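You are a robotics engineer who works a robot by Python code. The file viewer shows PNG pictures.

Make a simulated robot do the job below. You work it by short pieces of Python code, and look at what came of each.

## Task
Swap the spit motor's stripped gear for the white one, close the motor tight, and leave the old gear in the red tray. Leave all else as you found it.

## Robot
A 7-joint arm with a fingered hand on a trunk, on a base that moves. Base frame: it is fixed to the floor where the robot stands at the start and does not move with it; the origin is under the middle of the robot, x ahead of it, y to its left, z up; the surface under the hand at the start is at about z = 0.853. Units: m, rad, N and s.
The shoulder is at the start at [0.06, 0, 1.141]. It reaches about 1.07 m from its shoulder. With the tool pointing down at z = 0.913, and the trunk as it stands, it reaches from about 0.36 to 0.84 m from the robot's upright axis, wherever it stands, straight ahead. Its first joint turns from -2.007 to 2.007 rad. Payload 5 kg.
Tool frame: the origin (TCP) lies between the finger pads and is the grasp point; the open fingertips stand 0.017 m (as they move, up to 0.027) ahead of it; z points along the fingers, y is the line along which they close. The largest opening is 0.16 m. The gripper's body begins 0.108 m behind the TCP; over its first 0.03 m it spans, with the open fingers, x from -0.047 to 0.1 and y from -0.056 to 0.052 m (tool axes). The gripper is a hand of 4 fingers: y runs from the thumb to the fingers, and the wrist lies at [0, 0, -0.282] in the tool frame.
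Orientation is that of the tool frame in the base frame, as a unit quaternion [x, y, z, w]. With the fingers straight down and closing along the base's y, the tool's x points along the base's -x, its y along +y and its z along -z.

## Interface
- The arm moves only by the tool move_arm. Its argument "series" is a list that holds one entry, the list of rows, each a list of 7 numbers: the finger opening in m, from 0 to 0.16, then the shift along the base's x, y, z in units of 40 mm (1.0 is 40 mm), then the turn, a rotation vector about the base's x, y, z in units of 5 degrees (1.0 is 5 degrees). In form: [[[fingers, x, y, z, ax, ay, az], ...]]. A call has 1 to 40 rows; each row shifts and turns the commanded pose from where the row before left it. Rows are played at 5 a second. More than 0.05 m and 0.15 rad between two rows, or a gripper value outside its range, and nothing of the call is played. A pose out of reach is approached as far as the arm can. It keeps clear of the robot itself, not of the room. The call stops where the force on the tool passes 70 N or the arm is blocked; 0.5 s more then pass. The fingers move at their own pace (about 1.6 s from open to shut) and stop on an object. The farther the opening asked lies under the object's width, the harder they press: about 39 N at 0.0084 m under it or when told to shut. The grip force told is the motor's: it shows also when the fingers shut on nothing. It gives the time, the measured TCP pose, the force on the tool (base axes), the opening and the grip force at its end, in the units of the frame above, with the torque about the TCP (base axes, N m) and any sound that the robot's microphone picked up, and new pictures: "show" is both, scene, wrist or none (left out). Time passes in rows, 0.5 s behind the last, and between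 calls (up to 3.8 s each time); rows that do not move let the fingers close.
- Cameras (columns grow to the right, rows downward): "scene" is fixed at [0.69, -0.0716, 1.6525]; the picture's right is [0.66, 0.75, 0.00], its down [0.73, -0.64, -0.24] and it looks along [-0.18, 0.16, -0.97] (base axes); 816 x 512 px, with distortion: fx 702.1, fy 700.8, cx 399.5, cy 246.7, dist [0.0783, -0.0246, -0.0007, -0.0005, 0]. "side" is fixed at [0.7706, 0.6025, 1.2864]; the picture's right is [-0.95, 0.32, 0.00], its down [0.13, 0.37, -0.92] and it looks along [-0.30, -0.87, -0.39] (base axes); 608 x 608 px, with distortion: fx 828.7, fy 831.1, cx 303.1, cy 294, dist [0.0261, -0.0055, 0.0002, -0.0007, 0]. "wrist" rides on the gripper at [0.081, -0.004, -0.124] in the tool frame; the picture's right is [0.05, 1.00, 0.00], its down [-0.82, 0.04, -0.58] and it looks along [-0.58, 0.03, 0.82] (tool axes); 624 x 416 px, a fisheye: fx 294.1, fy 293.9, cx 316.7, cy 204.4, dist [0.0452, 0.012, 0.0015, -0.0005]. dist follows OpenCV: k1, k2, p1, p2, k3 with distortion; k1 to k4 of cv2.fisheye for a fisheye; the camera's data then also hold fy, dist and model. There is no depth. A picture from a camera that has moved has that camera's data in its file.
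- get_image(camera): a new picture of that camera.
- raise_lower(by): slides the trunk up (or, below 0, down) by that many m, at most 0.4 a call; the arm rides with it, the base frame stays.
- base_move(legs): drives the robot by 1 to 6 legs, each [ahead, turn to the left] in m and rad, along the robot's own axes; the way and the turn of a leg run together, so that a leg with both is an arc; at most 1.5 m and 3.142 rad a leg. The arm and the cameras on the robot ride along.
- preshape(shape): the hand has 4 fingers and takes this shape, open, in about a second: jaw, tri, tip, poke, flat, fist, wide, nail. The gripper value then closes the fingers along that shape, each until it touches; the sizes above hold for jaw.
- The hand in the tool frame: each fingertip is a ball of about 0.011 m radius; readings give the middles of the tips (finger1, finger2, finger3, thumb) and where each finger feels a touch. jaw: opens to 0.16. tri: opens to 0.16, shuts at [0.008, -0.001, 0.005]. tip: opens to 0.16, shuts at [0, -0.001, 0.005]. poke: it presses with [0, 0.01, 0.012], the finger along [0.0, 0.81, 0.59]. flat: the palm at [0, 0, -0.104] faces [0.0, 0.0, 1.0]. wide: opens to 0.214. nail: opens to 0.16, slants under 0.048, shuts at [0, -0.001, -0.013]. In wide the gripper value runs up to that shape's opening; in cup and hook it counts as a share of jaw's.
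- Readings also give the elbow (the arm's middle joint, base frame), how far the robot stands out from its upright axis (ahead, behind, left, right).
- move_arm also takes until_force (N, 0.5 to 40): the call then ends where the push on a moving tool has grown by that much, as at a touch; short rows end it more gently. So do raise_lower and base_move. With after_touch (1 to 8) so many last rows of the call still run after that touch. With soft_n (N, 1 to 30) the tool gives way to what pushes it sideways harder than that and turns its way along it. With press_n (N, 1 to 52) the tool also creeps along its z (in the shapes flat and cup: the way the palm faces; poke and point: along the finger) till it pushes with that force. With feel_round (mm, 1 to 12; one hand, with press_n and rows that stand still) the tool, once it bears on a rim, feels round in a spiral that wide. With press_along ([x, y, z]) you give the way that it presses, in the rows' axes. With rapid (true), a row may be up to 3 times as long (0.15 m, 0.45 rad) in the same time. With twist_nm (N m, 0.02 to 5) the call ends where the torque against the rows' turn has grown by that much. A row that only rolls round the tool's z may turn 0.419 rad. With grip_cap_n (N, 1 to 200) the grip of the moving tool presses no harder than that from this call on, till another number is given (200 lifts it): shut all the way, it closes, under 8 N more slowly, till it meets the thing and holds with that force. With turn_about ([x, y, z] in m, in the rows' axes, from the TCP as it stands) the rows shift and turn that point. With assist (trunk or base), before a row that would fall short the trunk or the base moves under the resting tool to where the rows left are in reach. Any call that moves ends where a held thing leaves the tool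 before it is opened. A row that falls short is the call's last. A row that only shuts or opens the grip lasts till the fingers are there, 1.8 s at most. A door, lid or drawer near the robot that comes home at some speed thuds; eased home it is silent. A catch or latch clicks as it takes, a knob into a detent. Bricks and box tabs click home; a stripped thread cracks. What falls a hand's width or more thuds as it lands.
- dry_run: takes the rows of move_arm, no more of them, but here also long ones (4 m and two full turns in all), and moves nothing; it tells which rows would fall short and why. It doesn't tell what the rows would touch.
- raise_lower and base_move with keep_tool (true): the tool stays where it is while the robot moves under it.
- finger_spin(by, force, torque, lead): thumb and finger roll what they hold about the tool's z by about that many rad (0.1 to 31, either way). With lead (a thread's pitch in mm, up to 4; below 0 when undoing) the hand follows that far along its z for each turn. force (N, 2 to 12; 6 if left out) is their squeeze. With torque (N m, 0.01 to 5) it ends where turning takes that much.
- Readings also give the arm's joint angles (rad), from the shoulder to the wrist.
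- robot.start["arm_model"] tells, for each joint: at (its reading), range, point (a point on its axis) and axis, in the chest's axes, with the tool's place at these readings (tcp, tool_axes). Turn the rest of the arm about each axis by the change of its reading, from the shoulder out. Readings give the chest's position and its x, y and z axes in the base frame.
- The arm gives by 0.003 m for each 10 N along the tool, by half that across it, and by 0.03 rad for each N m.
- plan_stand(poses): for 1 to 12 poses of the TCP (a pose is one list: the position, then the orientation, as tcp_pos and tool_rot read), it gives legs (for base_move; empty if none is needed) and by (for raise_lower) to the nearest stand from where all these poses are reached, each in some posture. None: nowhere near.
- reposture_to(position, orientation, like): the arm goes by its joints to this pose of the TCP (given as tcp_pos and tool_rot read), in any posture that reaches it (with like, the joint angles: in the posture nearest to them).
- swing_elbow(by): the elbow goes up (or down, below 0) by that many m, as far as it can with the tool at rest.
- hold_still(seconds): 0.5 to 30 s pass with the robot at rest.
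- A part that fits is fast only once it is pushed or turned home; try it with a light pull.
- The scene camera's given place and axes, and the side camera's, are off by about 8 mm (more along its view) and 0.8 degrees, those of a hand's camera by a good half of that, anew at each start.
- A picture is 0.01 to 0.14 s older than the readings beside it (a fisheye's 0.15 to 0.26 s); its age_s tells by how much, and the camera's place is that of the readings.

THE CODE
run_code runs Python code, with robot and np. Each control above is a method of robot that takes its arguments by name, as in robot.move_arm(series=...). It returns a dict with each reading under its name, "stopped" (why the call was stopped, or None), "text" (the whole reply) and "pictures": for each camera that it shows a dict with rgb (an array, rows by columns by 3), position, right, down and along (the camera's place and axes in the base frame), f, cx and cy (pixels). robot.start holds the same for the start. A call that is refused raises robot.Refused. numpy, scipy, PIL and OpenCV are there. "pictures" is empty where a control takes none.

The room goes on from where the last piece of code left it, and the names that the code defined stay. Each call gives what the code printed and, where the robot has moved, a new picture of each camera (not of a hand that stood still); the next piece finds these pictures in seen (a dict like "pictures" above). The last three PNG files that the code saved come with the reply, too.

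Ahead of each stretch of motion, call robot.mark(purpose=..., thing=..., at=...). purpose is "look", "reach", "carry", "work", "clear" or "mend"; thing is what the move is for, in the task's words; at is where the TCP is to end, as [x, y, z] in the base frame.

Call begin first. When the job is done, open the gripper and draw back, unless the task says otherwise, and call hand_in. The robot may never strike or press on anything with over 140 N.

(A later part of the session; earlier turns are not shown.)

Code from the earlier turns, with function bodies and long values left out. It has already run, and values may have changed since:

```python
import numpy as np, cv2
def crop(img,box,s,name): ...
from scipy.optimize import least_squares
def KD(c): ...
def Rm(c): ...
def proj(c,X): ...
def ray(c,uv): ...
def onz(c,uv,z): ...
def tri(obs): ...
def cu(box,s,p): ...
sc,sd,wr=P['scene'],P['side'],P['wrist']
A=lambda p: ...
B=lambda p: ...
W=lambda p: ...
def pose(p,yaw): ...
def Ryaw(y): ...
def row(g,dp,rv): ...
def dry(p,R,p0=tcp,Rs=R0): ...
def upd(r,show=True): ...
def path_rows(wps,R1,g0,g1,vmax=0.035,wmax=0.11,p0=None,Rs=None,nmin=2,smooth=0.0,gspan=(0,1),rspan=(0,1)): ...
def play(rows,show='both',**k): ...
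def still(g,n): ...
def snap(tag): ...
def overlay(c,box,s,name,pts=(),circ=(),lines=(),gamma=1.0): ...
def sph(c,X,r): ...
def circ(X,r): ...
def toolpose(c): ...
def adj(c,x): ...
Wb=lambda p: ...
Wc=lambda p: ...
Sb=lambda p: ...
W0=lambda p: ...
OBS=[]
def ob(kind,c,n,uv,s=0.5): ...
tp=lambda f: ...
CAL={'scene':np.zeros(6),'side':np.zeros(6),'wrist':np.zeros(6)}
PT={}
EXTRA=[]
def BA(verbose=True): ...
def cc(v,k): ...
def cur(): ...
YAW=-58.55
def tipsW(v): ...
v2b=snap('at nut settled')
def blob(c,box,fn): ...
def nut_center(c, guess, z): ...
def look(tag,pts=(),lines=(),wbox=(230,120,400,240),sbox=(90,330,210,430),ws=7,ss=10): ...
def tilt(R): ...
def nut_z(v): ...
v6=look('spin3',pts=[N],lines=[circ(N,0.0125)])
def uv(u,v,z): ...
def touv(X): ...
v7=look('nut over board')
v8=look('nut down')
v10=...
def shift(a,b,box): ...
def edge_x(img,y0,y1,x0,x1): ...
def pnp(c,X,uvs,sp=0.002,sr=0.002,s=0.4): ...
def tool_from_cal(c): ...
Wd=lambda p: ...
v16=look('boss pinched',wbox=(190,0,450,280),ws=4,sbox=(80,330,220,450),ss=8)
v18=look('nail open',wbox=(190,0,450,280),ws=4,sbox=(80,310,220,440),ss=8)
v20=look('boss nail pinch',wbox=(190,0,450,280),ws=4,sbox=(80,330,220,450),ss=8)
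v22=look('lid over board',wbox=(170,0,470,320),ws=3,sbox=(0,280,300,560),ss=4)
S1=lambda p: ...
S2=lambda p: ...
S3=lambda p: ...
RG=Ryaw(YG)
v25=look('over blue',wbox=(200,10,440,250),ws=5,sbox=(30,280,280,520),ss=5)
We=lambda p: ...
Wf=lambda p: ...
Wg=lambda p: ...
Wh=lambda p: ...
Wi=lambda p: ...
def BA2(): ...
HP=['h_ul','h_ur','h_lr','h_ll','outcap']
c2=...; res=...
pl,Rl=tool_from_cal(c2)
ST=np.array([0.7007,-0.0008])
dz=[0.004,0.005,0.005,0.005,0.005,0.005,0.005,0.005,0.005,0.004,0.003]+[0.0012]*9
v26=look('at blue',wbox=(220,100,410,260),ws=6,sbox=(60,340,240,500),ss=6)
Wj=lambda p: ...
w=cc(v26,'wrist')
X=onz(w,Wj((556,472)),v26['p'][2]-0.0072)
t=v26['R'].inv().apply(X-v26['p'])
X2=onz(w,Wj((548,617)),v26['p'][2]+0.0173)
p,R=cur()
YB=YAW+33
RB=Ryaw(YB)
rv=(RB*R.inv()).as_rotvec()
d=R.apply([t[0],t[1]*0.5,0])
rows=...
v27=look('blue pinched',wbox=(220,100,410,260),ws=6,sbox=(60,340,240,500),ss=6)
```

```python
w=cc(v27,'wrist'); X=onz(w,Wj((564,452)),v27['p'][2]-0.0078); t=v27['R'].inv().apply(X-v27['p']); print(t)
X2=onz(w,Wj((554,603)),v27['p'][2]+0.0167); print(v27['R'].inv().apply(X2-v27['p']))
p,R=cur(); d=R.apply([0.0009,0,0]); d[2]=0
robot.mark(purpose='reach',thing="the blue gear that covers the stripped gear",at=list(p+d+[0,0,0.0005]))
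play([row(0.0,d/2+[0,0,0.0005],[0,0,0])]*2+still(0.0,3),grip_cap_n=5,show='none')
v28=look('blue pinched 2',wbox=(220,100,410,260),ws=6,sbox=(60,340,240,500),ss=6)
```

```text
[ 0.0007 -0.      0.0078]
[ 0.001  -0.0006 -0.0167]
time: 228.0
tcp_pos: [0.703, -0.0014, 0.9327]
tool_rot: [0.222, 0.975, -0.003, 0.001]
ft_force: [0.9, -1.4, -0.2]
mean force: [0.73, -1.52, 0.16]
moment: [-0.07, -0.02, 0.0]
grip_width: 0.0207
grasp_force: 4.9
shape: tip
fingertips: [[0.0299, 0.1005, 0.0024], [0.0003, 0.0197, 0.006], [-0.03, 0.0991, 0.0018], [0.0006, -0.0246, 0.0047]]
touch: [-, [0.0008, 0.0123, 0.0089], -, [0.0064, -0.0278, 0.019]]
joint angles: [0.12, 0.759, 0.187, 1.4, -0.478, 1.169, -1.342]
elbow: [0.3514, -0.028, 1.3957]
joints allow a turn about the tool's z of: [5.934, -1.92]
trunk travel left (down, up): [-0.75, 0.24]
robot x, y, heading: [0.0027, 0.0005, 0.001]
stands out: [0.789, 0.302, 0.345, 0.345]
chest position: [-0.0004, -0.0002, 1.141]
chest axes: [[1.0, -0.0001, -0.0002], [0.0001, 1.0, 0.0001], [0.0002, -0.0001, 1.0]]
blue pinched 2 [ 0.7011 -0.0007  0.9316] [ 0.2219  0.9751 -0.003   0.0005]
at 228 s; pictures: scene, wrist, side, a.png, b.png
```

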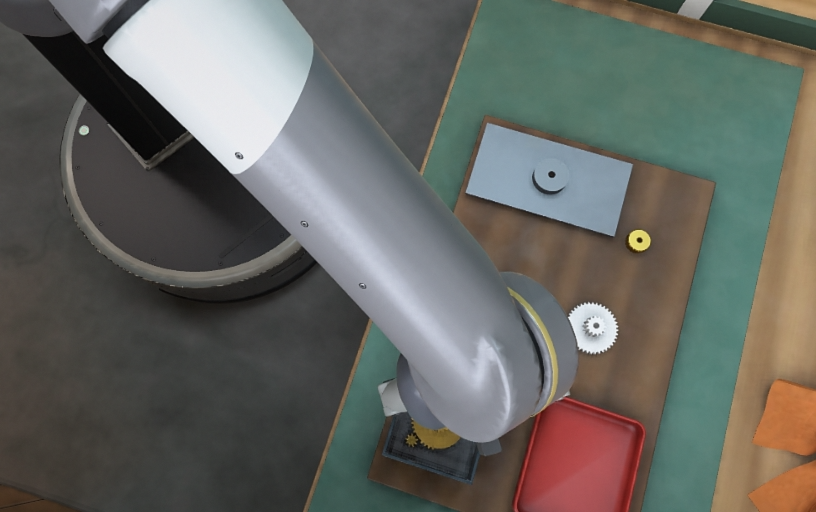

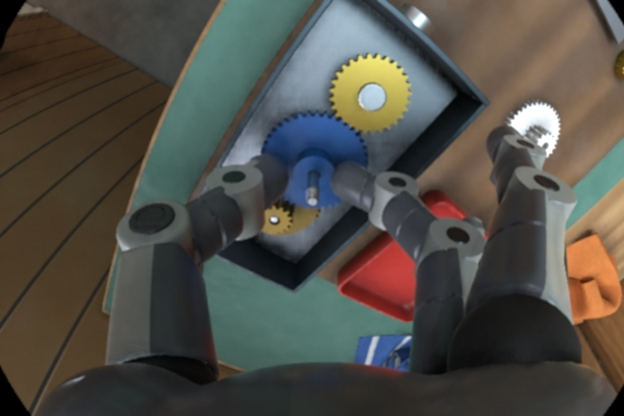

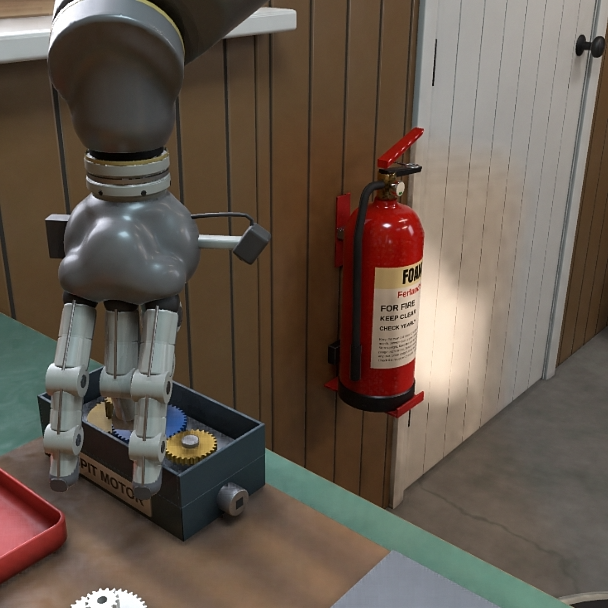

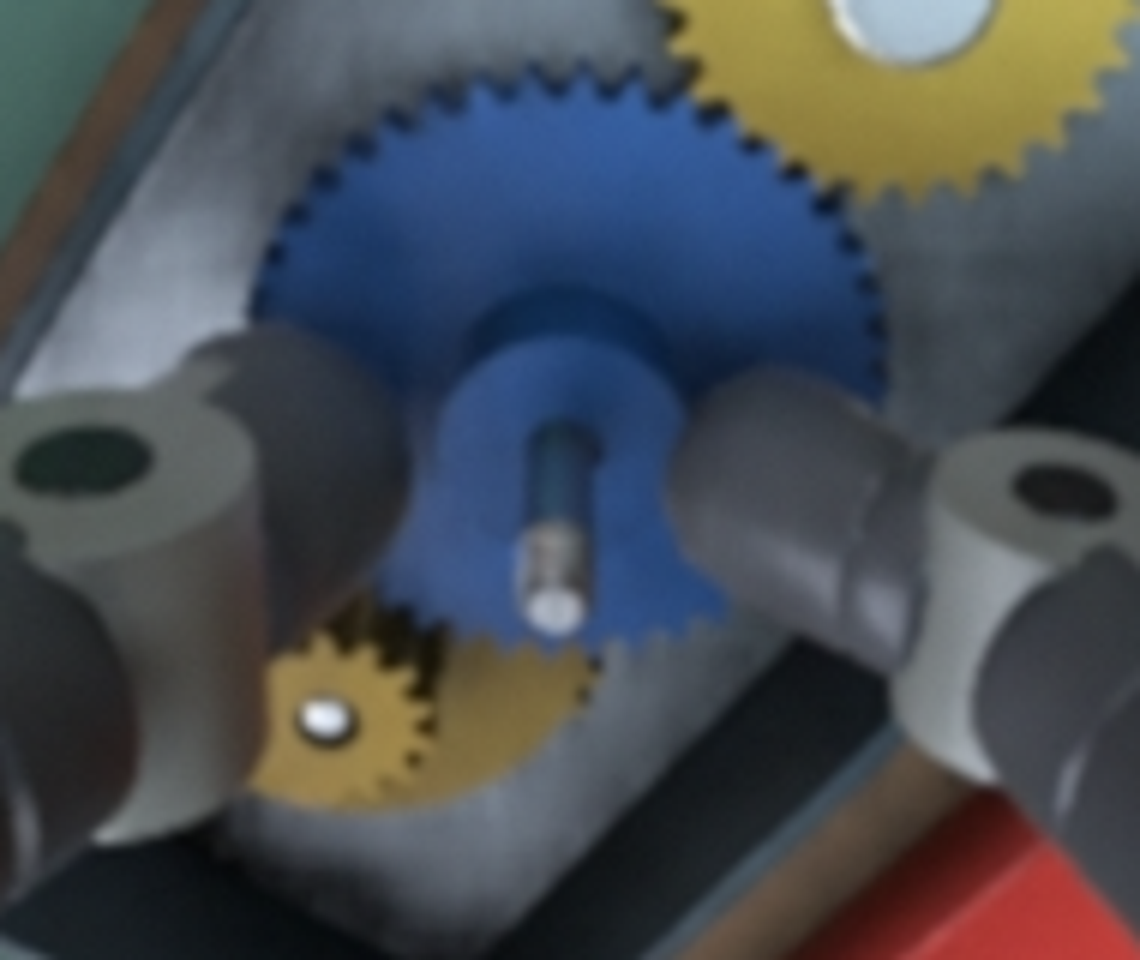

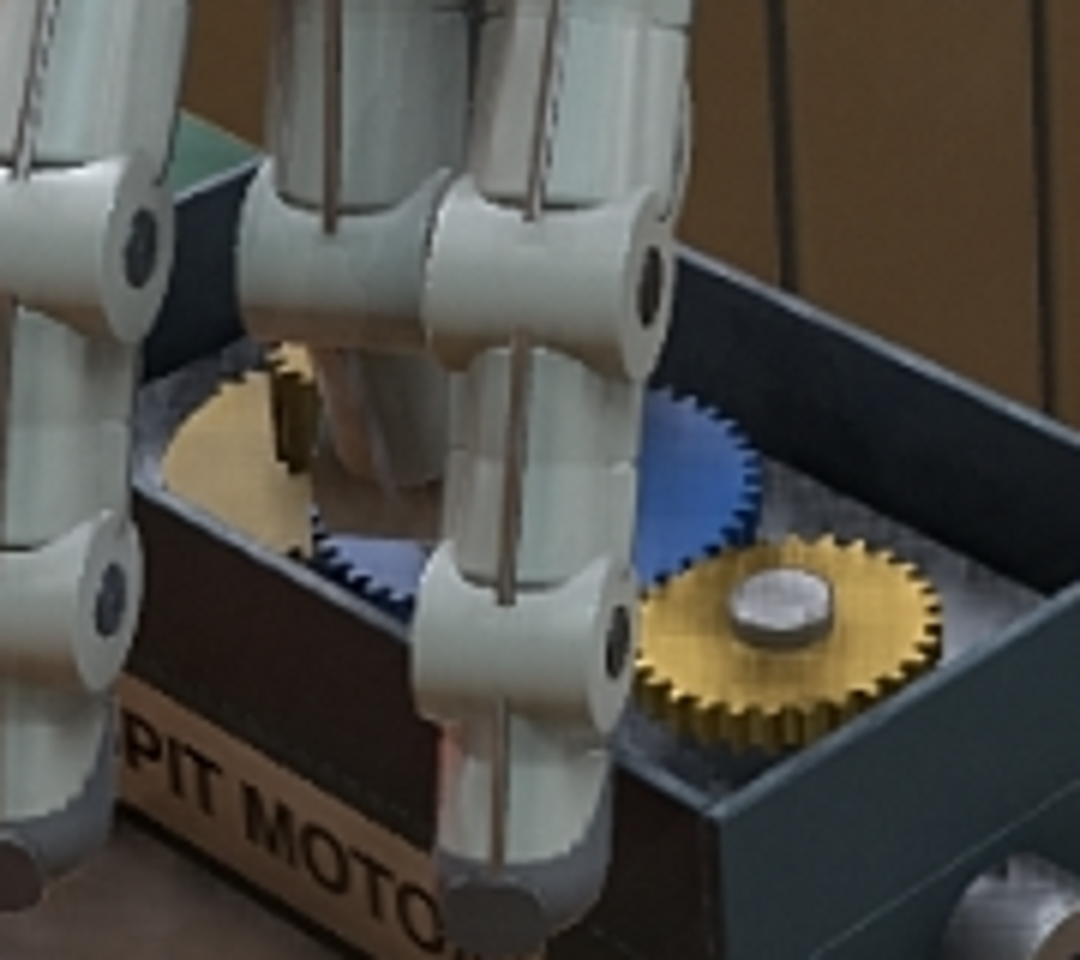

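```python
p,R=cur()
robot.mark(purpose='mend',thing="the blue gear that covers the stripped gear",at=list(p+[0,0,0.001]))
play([row(0.026,[0,0,0],[0,0,0]),row(0.026,[0,0,0.0012],[0,0,0]),row(0.026,[0,0,0.0012],[0,0,0])]+still(0.0,3),grip_cap_n=1.5,show='none')
v29=look('blue soft',wbox=(220,100,410,260),ws=6,sbox=(60,340,240,500),ss=6)
```

```text
time: 230.5
tcp_pos: [0.7028, 0.0, 0.9336]
tool_rot: [0.222, 0.975, -0.003, 0.001]
ft_force: [0.3, 0.9, 0.0]
mean force: [-0.02, 0.34, 0.34]
moment: [-0.05, 0.01, 0.0]
grip_width: 0.0178
grasp_force: 1.9
shape: tip
fingertips: [[0.0295, 0.1179, -0.0102], [-0.0007, 0.0192, 0.0067], [-0.0295, 0.1185, -0.0102], [0.0002, -0.0224, 0.0038]]
touch: [-, [-0.0012, 0.0103, 0.0097], -, [0.0009, -0.0116, 0.009]]
joint angles: [0.12, 0.757, 0.187, 1.398, -0.478, 1.173, -1.344]
elbow: [0.3514, -0.028, 1.3957]
joints allow a turn about the tool's z of: [5.934, -1.92]
trunk travel left (down, up): [-0.75, 0.24]
robot x, y, heading: [0.0027, 0.0005, 0.001]
stands out: [0.798, 0.302, 0.345, 0.345]
chest position: [-0.0005, -0.0, 1.141]
chest axes: [[1.0, 0.0, -0.0001], [0.0, 1.0, -0.0001], [0.0001, 0.0001, 1.0]]
blue soft [0.7018 0.0003 0.934 ] [ 0.2213  0.9752 -0.0025  0.0011]
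at 231 s; pictures: scene, wrist, side, a.png, b.png
```

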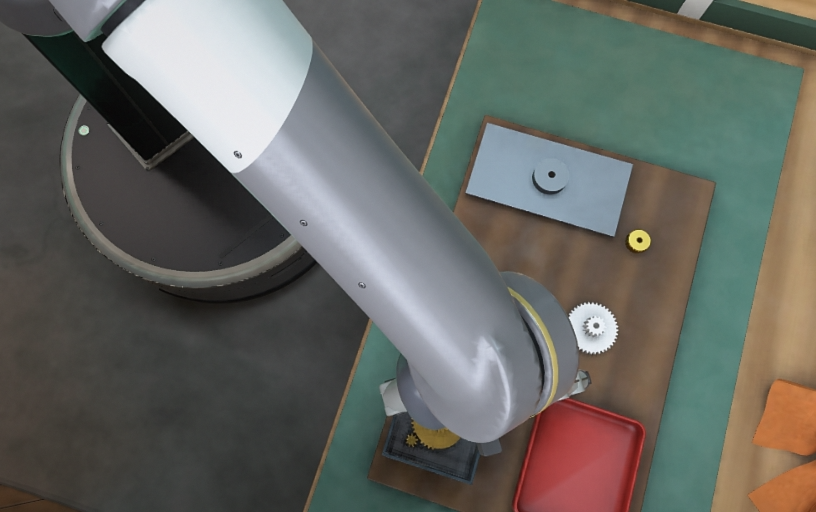

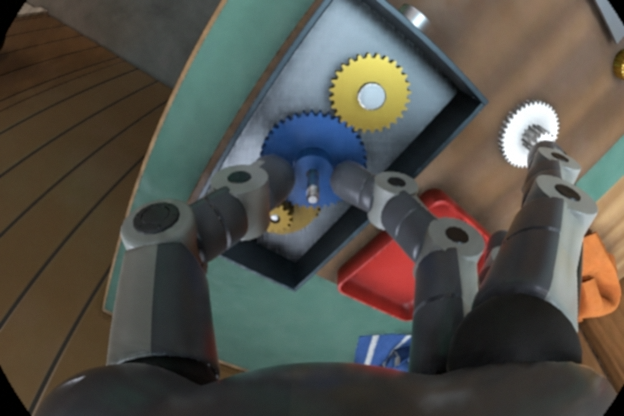

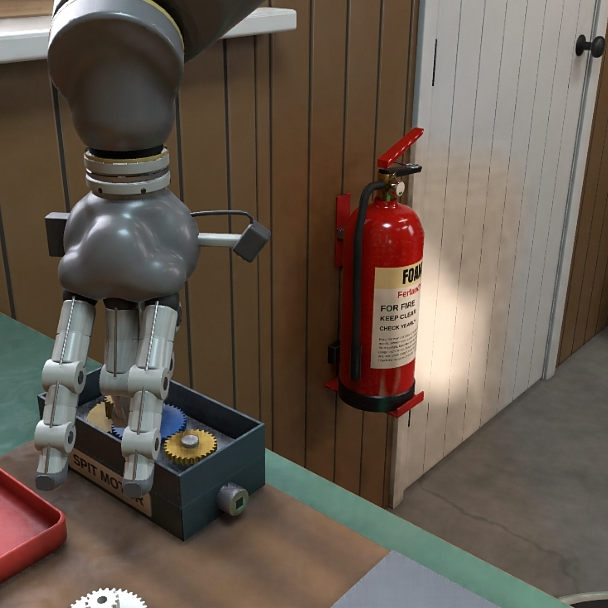

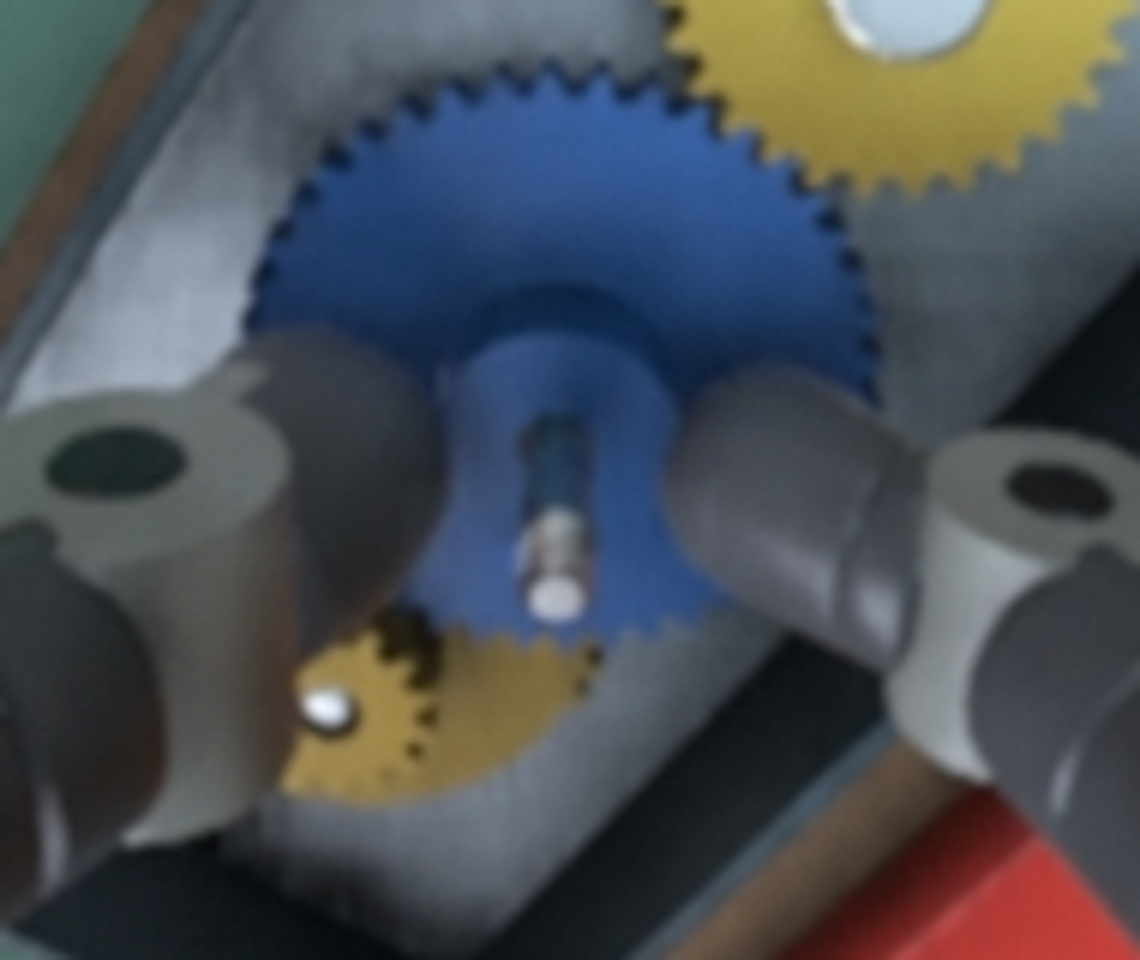

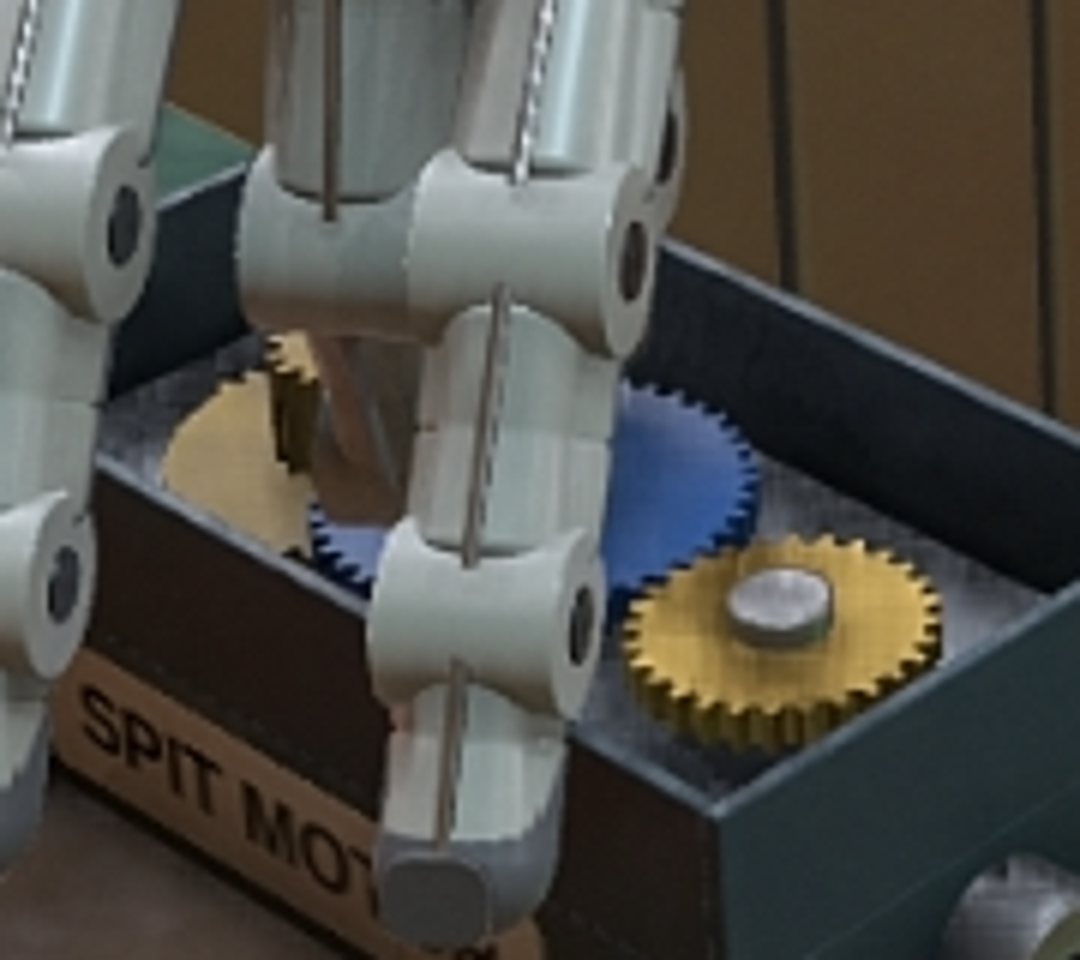

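```python
p,R=cur()
robot.mark(purpose='reach',thing="the blue gear that covers the stripped gear",at=list(p+[0,0,-0.001]))
play([row(0.0,[0,0,-0.001],[0,0,0])]*3+still(0.0,1),grip_cap_n=1.5,show='none')
play(still(0.0,3),grip_cap_n=4.5,show='none')
v30=snap('blue firm'); BLUE_SEAT=(v30['p'],v30['R'],v30)
robot.mark(purpose='carry',thing="the blue gear that covers the stripped gear",at=list(p+[0,0,0.015]))
play([row(0.0,[0,0,z],[0,0,0]) for z in (0.0015,0.002,0.002,0.003,0.003,0.003,0.003)]+still(0.0,3),grip_cap_n=4.5,show='none')
v31=look('blue up',wbox=(220,100,410,260),ws=6,sbox=(60,340,240,500),ss=6)
```

```text
time: 231.4
tcp_pos: [0.7034, -0.0009, 0.9321]
tool_rot: [0.222, 0.975, -0.002, 0.001]
ft_force: [1.0, 2.1, 2.5]
moment: [0.01, 0.03, -0.01]
grip_width: 0.0188
grasp_force: 1.9
shape: tip
fingertips: [[0.0299, 0.1178, -0.0092], [-0.0007, 0.0192, 0.0067], [-0.0302, 0.118, -0.0093], [0.0002, -0.0224, 0.0038]]
touch: [-, [0.0, 0.0107, 0.0082], -, [0.0013, -0.0112, 0.008]]
joint angles: [0.122, 0.757, 0.187, 1.401, -0.478, 1.169, -1.344]
elbow: [0.3508, -0.0287, 1.3967]
joints allow a turn about the tool's z of: [5.934, -1.92]
trunk travel left (down, up): [-0.75, 0.24]
robot x, y, heading: [0.0027, 0.0005, 0.001]
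stands out: [0.797, 0.302, 0.345, 0.345]
chest position: [-0.0006, 0.0001, 1.1411]
chest axes: [[1.0, 0.0, 0.0], [0.0, 1.0, -0.0002], [0.0, 0.0002, 1.0]]
time: 232.3
tcp_pos: [0.7035, -0.0007, 0.9318]
tool_rot: [0.222, 0.975, -0.002, 0.001]
ft_force: [1.3, 0.7, 2.0]
mean force: [0.91, 1.17, 2.59]
moment: [0.03, 0.01, -0.03]
grip_width: 0.0186
grasp_force: 4.0
shape: tip
fingertips: [[0.03, 0.1061, -0.0016], [-0.0007, 0.0192, 0.0067], [-0.0299, 0.105, 0.0], [0.0003, -0.0212, 0.003]]
touch: [-, [0.0001, 0.0105, 0.0097], -, [0.0018, -0.0106, 0.0087]]
joint angles: [0.122, 0.759, 0.187, 1.4, -0.478, 1.169, -1.344]
elbow: [0.3517, -0.0266, 1.3952]
joints allow a turn about the tool's z of: [5.934, -1.92]
trunk travel left (down, up): [-0.75, 0.24]
robot x, y, heading: [0.0027, 0.0005, 0.001]
stands out: [0.791, 0.302, 0.345, 0.345]
chest position: [-0.0006, 0.0001, 1.141]
chest axes: [[1.0, 0.0, 0.0], [0.0, 1.0, -0.0001], [0.0, 0.0001, 1.0]]
time: 233.9
tcp_pos: [0.7037, -0.0003, 0.9426]
tool_rot: [0.222, 0.975, -0.002, 0.001]
ft_force: [-0.5, 2.3, 1.3]
moment: [0.02, -0.04, 0.0]
grip_width: 0.0104
grasp_force: 4.5
shape: tip
fingertips: [[0.0299, 0.1033, -0.0005], [-0.0008, 0.0113, 0.0056], [-0.0299, 0.1039, 0.0004], [0.0003, -0.0157, 0.0028]]
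touch: [-, [0.0022, 0.0054, 0.011], -, -]
joint angles: [0.12, 0.749, 0.187, 1.393, -0.482, 1.19, -1.353]
elbow: [0.3499, -0.0292, 1.3991]
joints allow a turn about the tool's z of: [5.934, -1.92]
trunk travel left (down, up): [-0.75, 0.24]
robot x, y, heading: [0.0027, 0.0005, 0.001]
stands out: [0.791, 0.302, 0.345, 0.345]
chest position: [-0.0006, 0.0001, 1.1411]
chest axes: [[1.0, 0.0, 0.0], [0.0, 1.0, -0.0002], [0.0, 0.0002, 1.0]]
stopped in row 6: the held thing left the tool; the commanded pose is now the measured one
blue up [ 0.7028 -0.0006  0.9409] [ 0.2209  0.9753 -0.0027  0.0006]
at 234 s; pictures: scene, wrist, side, a.png, b.png
```

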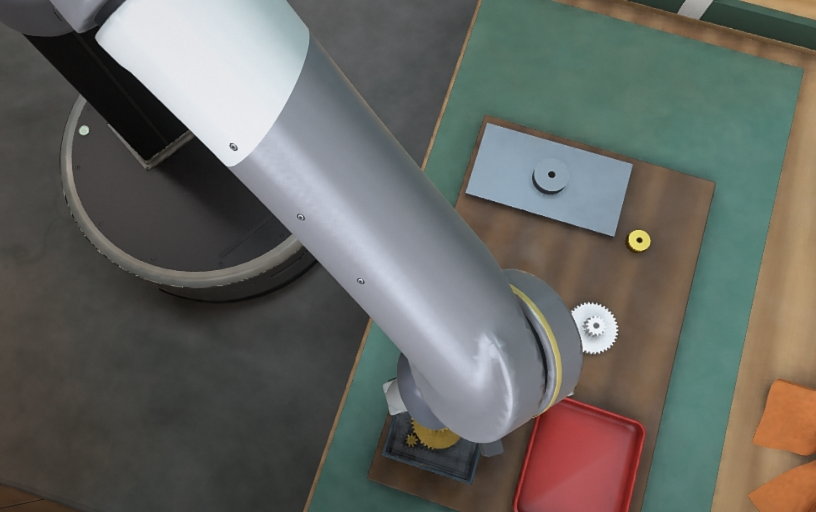

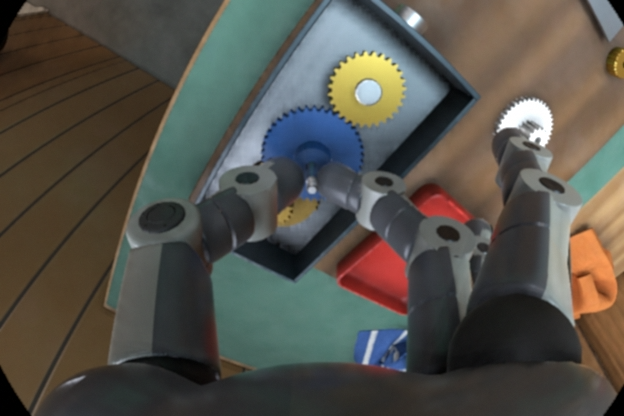

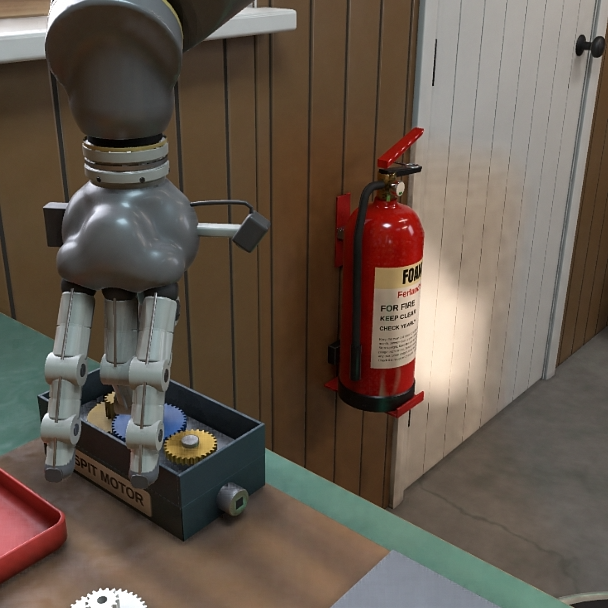

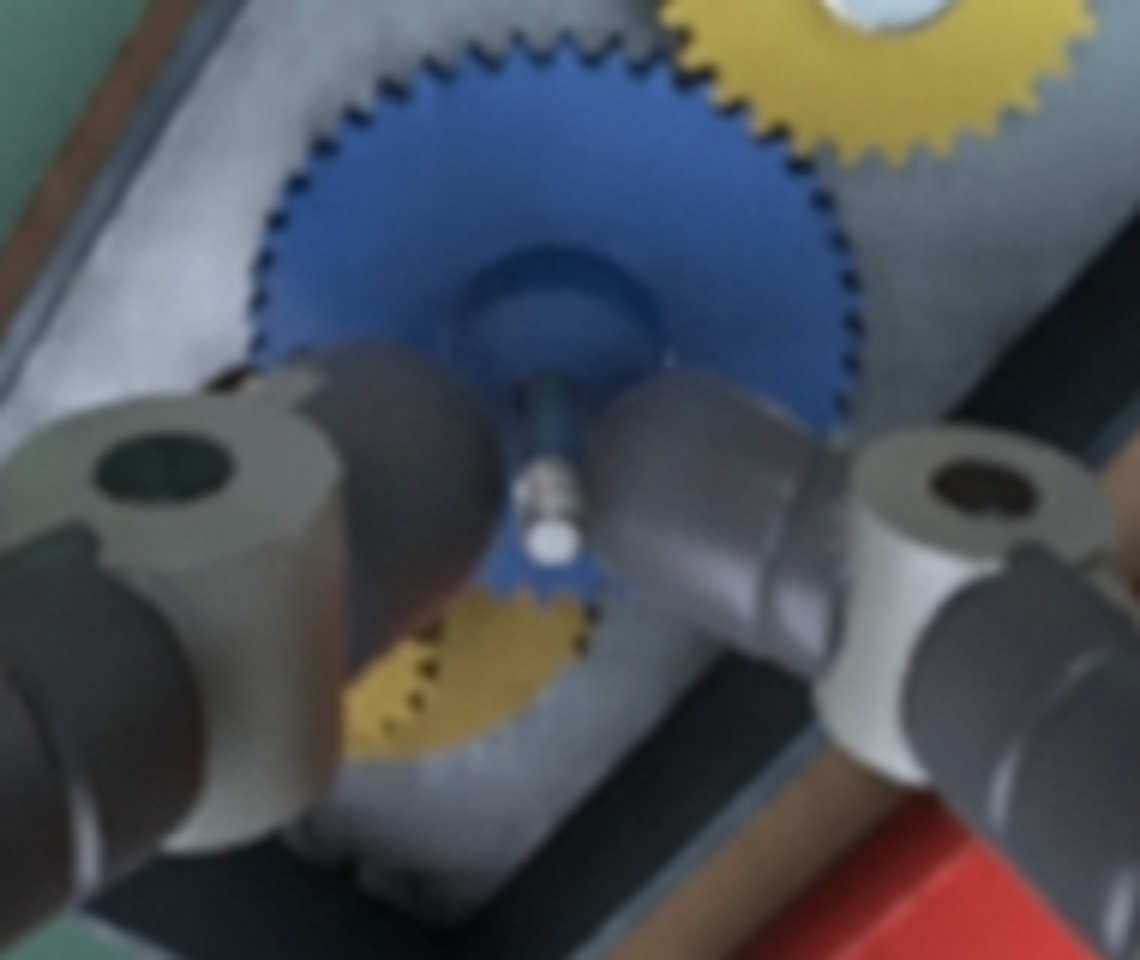

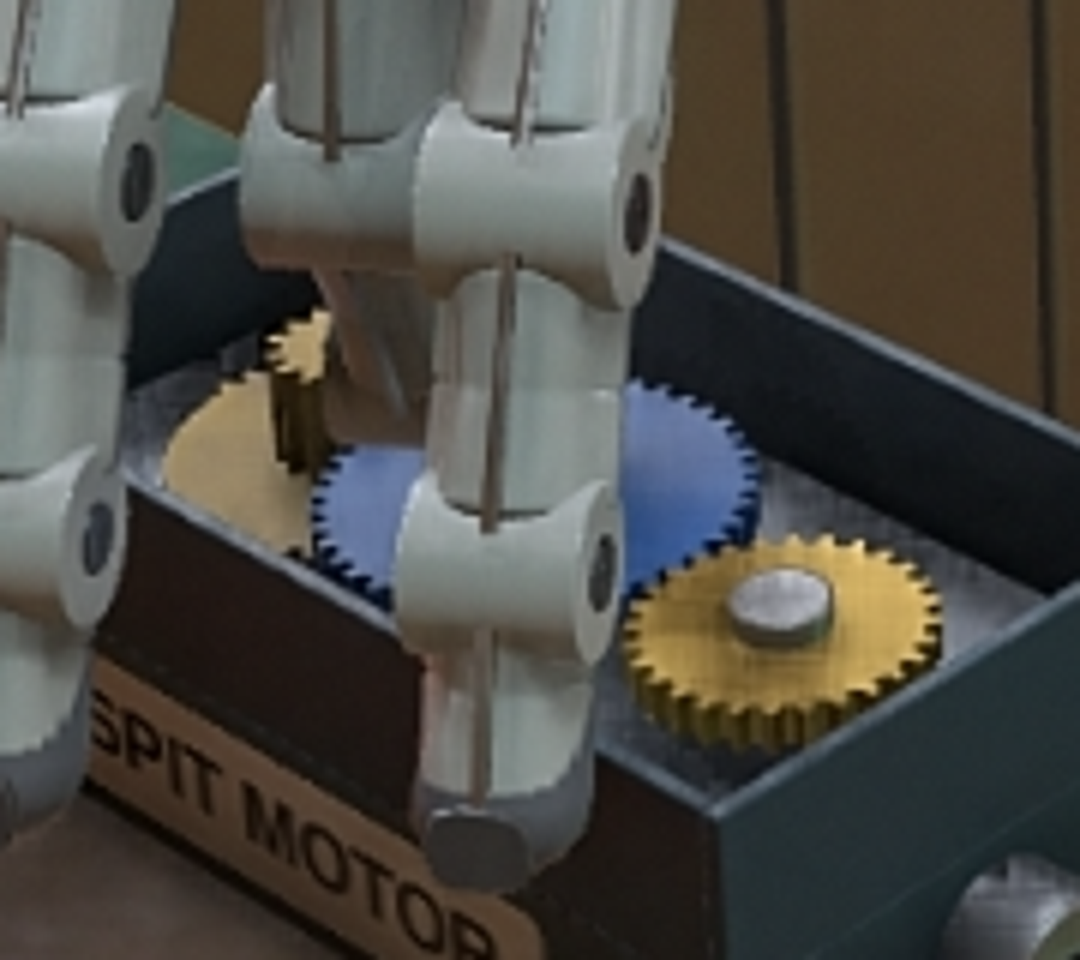

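```python
def tooltri(v,wuv,suv):
    X,e=tri([(cc(v,'wrist'),np.array(wuv,float)),(cc(v,'side'),np.array(suv,float))]); return v['R'].inv().apply(X-v['p']),e
S4=lambda p:cu((80,310),8,p); S5=lambda p:cu((80,330),8,p)
print('thumb DIP cap',tooltri(v18,(181,180.5),S4((1028,166))), v18['tips'][3])
print('finger DIP cap',tooltri(v18,Wd((1004,787)),S4((100,555))), v18['tips'][1])
print('thumb DIP cap',tooltri(v20,Wd((17,719)),S5((1000,289))), v20['tips'][3])
print('finger DIP cap',tooltri(v20,Wd((960,778)),S5((182,693))), v20['tips'][1])
print('tip: thumb DIP',tooltri(v16,Wd((130,713)),S5((908,188))), v16['tips'][3])
print('tip: finger DIP',tooltri(v16,Wd((893,737)),S5((220,541))), v16['tips'][1])
overlay(cc(v18,'side'),(80,310,220,400),10,'a.png',gamma=0.6)
```

```text
thumb DIP cap (array([ 0.0111, -0.0609, -0.0197]), [array([-0.7, -0.6]), array([-0.5, -0. ])]) [-0.0002 -0.036  -0.0131]
finger DIP cap (array([ 0.0106,  0.0572, -0.0226]), [array([-0.3, -0.7]), array([-0.4, -0.3])]) [ 0.0002  0.0341 -0.0118]
thumb DIP cap (array([ 0.0121, -0.054 , -0.0203]), [array([-0.4, -0.4]), array([-0.3, -0. ])]) [-0.0002 -0.0299 -0.0145]
finger DIP cap (array([ 0.0109,  0.052 , -0.0214]), [array([-0.3, -1. ]), array([-0.5, -0.4])]) [-0.0002  0.0282 -0.0123]
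tip: thumb DIP (array([ 0.0123, -0.0408, -0.0189]), [array([0., 0.]), array([0., 0.])]) [-0.0006 -0.03    0.0025]
tip: finger DIP (array([ 0.0104,  0.0465, -0.0131]), [array([-0., -0.]), array([-0., -0.])]) [-0.0001  0.0278  0.0042]
at 234 s; pictures: a.png
```

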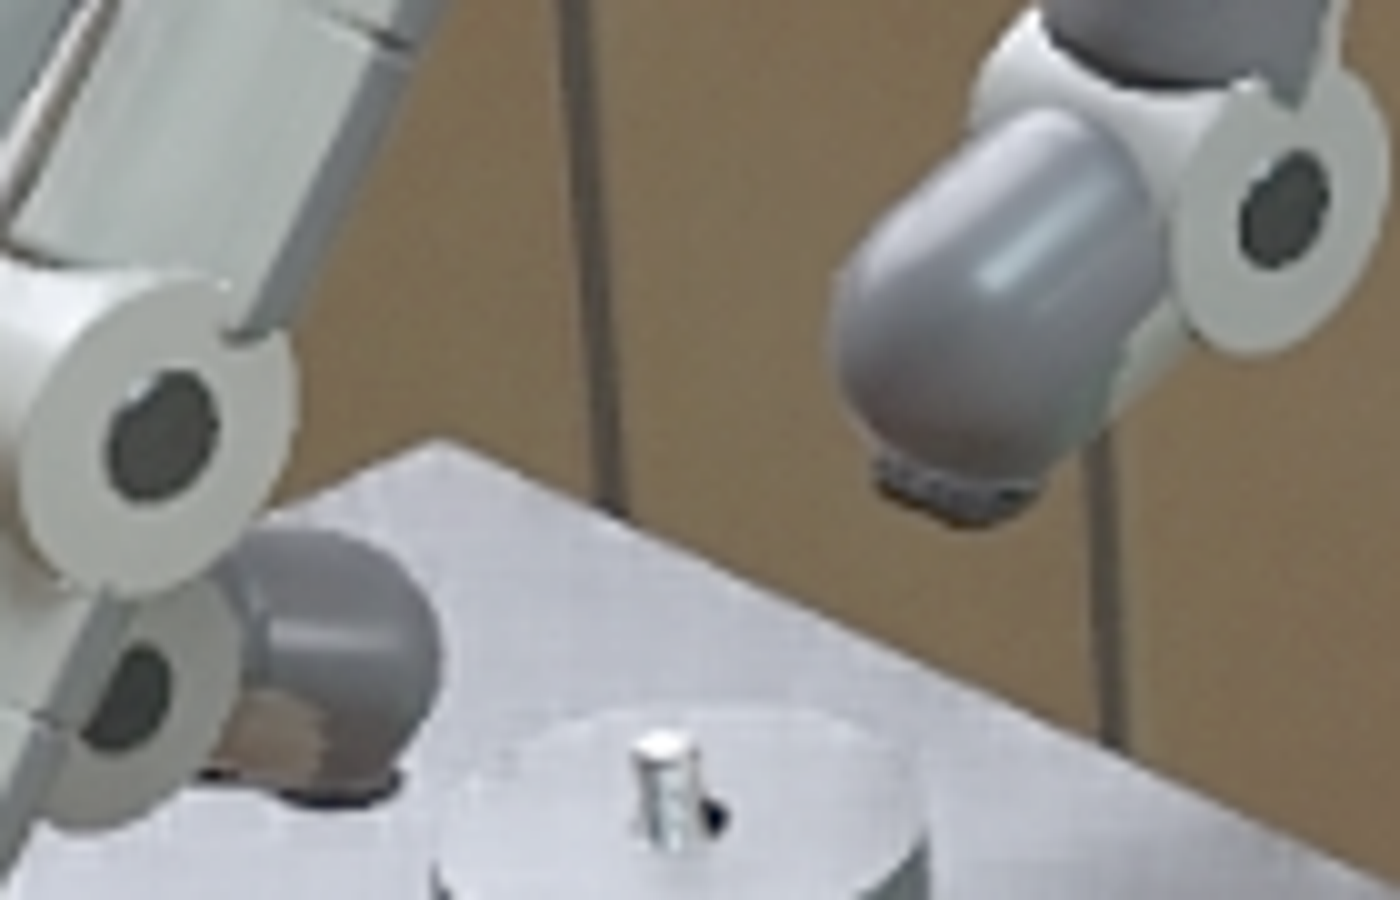

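```python
p,R=cur(); YB=YAW-56.5; RB=Ryaw(YB)
robot.mark(purpose='mend',thing="the blue gear that covers the stripped gear",at=[*ST,0.955])
rv=(RB*R.inv()).as_rotvec()
play([row(0.022,[0,0,0.003],[0,0,0]),row(0.035,[0,0,0.008],rv*0.02),row(0.055,[0,0,0.009],rv*0.05),row(0.075,[0,0,0.006],rv*0.06)],show='none')
upd(robot.preshape(shape='nail'),False)
rows=path_rows([[*ST,0.955]],RB,0.16,0.028,wmax=0.11,gspan=(0,0.85))+still(0.028,2)
play(rows,show='none')
upd(robot.hold_still(seconds=0.5),False)
v32=look('nail over blue',wbox=(200,40,440,260),ws=5,sbox=(30,300,280,520),ss=5)
```

```text
time: 235.2
tcp_pos: [0.7015, -0.0029, 0.9676]
tool_rot: [0.32, 0.947, -0.002, 0.001]
ft_force: [0.9, 0.3, 0.5]
moment: [0.04, 0.02, 0.0]
grip_width: 0.0705
grasp_force: 0.1
shape: tip
fingertips: [[0.0299, 0.1243, -0.014], [0.0, 0.046, 0.0058], [-0.0304, 0.1234, -0.015], [0.001, -0.0478, 0.0039]]
joint angles: [0.096, 0.71, 0.145, 1.382, -0.457, 1.243, -1.192]
elbow: [0.3386, -0.0194, 1.4106]
joints allow a turn about the tool's z of: [5.76, -2.094]
trunk travel left (down, up): [-0.75, 0.24]
robot x, y, heading: [0.0027, 0.0005, 0.001]
stands out: [0.82, 0.302, 0.345, 0.345]
chest position: [-0.0003, -0.0001, 1.141]
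chest axes: [[1.0, -0.0001, -0.0003], [0.0001, 1.0, 0.0], [0.0003, 0.0, 1.0]]
time: 240.0
tcp_pos: [0.7045, -0.0013, 0.9543]
tool_rot: [0.844, 0.537, 0.0, 0.001]
ft_force: [0.0, 0.1, -0.7]
mean force: [-0.09, -0.32, -0.06]
moment: [0.01, -0.01, 0.0]
grip_width: 0.0301
grasp_force: 0.0
shape: nail
fingertips: [[0.0293, 0.124, -0.0148], [0.0001, 0.0253, -0.012], [-0.0306, 0.1244, -0.0145], [0.0, -0.0267, -0.0134]]
joint angles: [-0.093, 0.726, -0.145, 1.388, -0.222, 1.211, 0.03]
elbow: [0.3463, 0.0211, 1.4017]
joints allow a turn about the tool's z of: [4.363, -3.491]
trunk travel left (down, up): [-0.75, 0.24]
robot x, y, heading: [0.0027, 0.0005, 0.001]
stands out: [0.847, 0.302, 0.345, 0.345]
chest position: [-0.0004, -0.0, 1.141]
chest axes: [[1.0, 0.0, -0.0001], [0.0, 1.0, -0.0001], [0.0001, 0.0001, 1.0]]
nail over blue [ 0.7035 -0.0008  0.9556] [0.8434 0.5372 0.0012 0.0009]
at 241 s; pictures: scene, wrist, side, a.png, b.png
```

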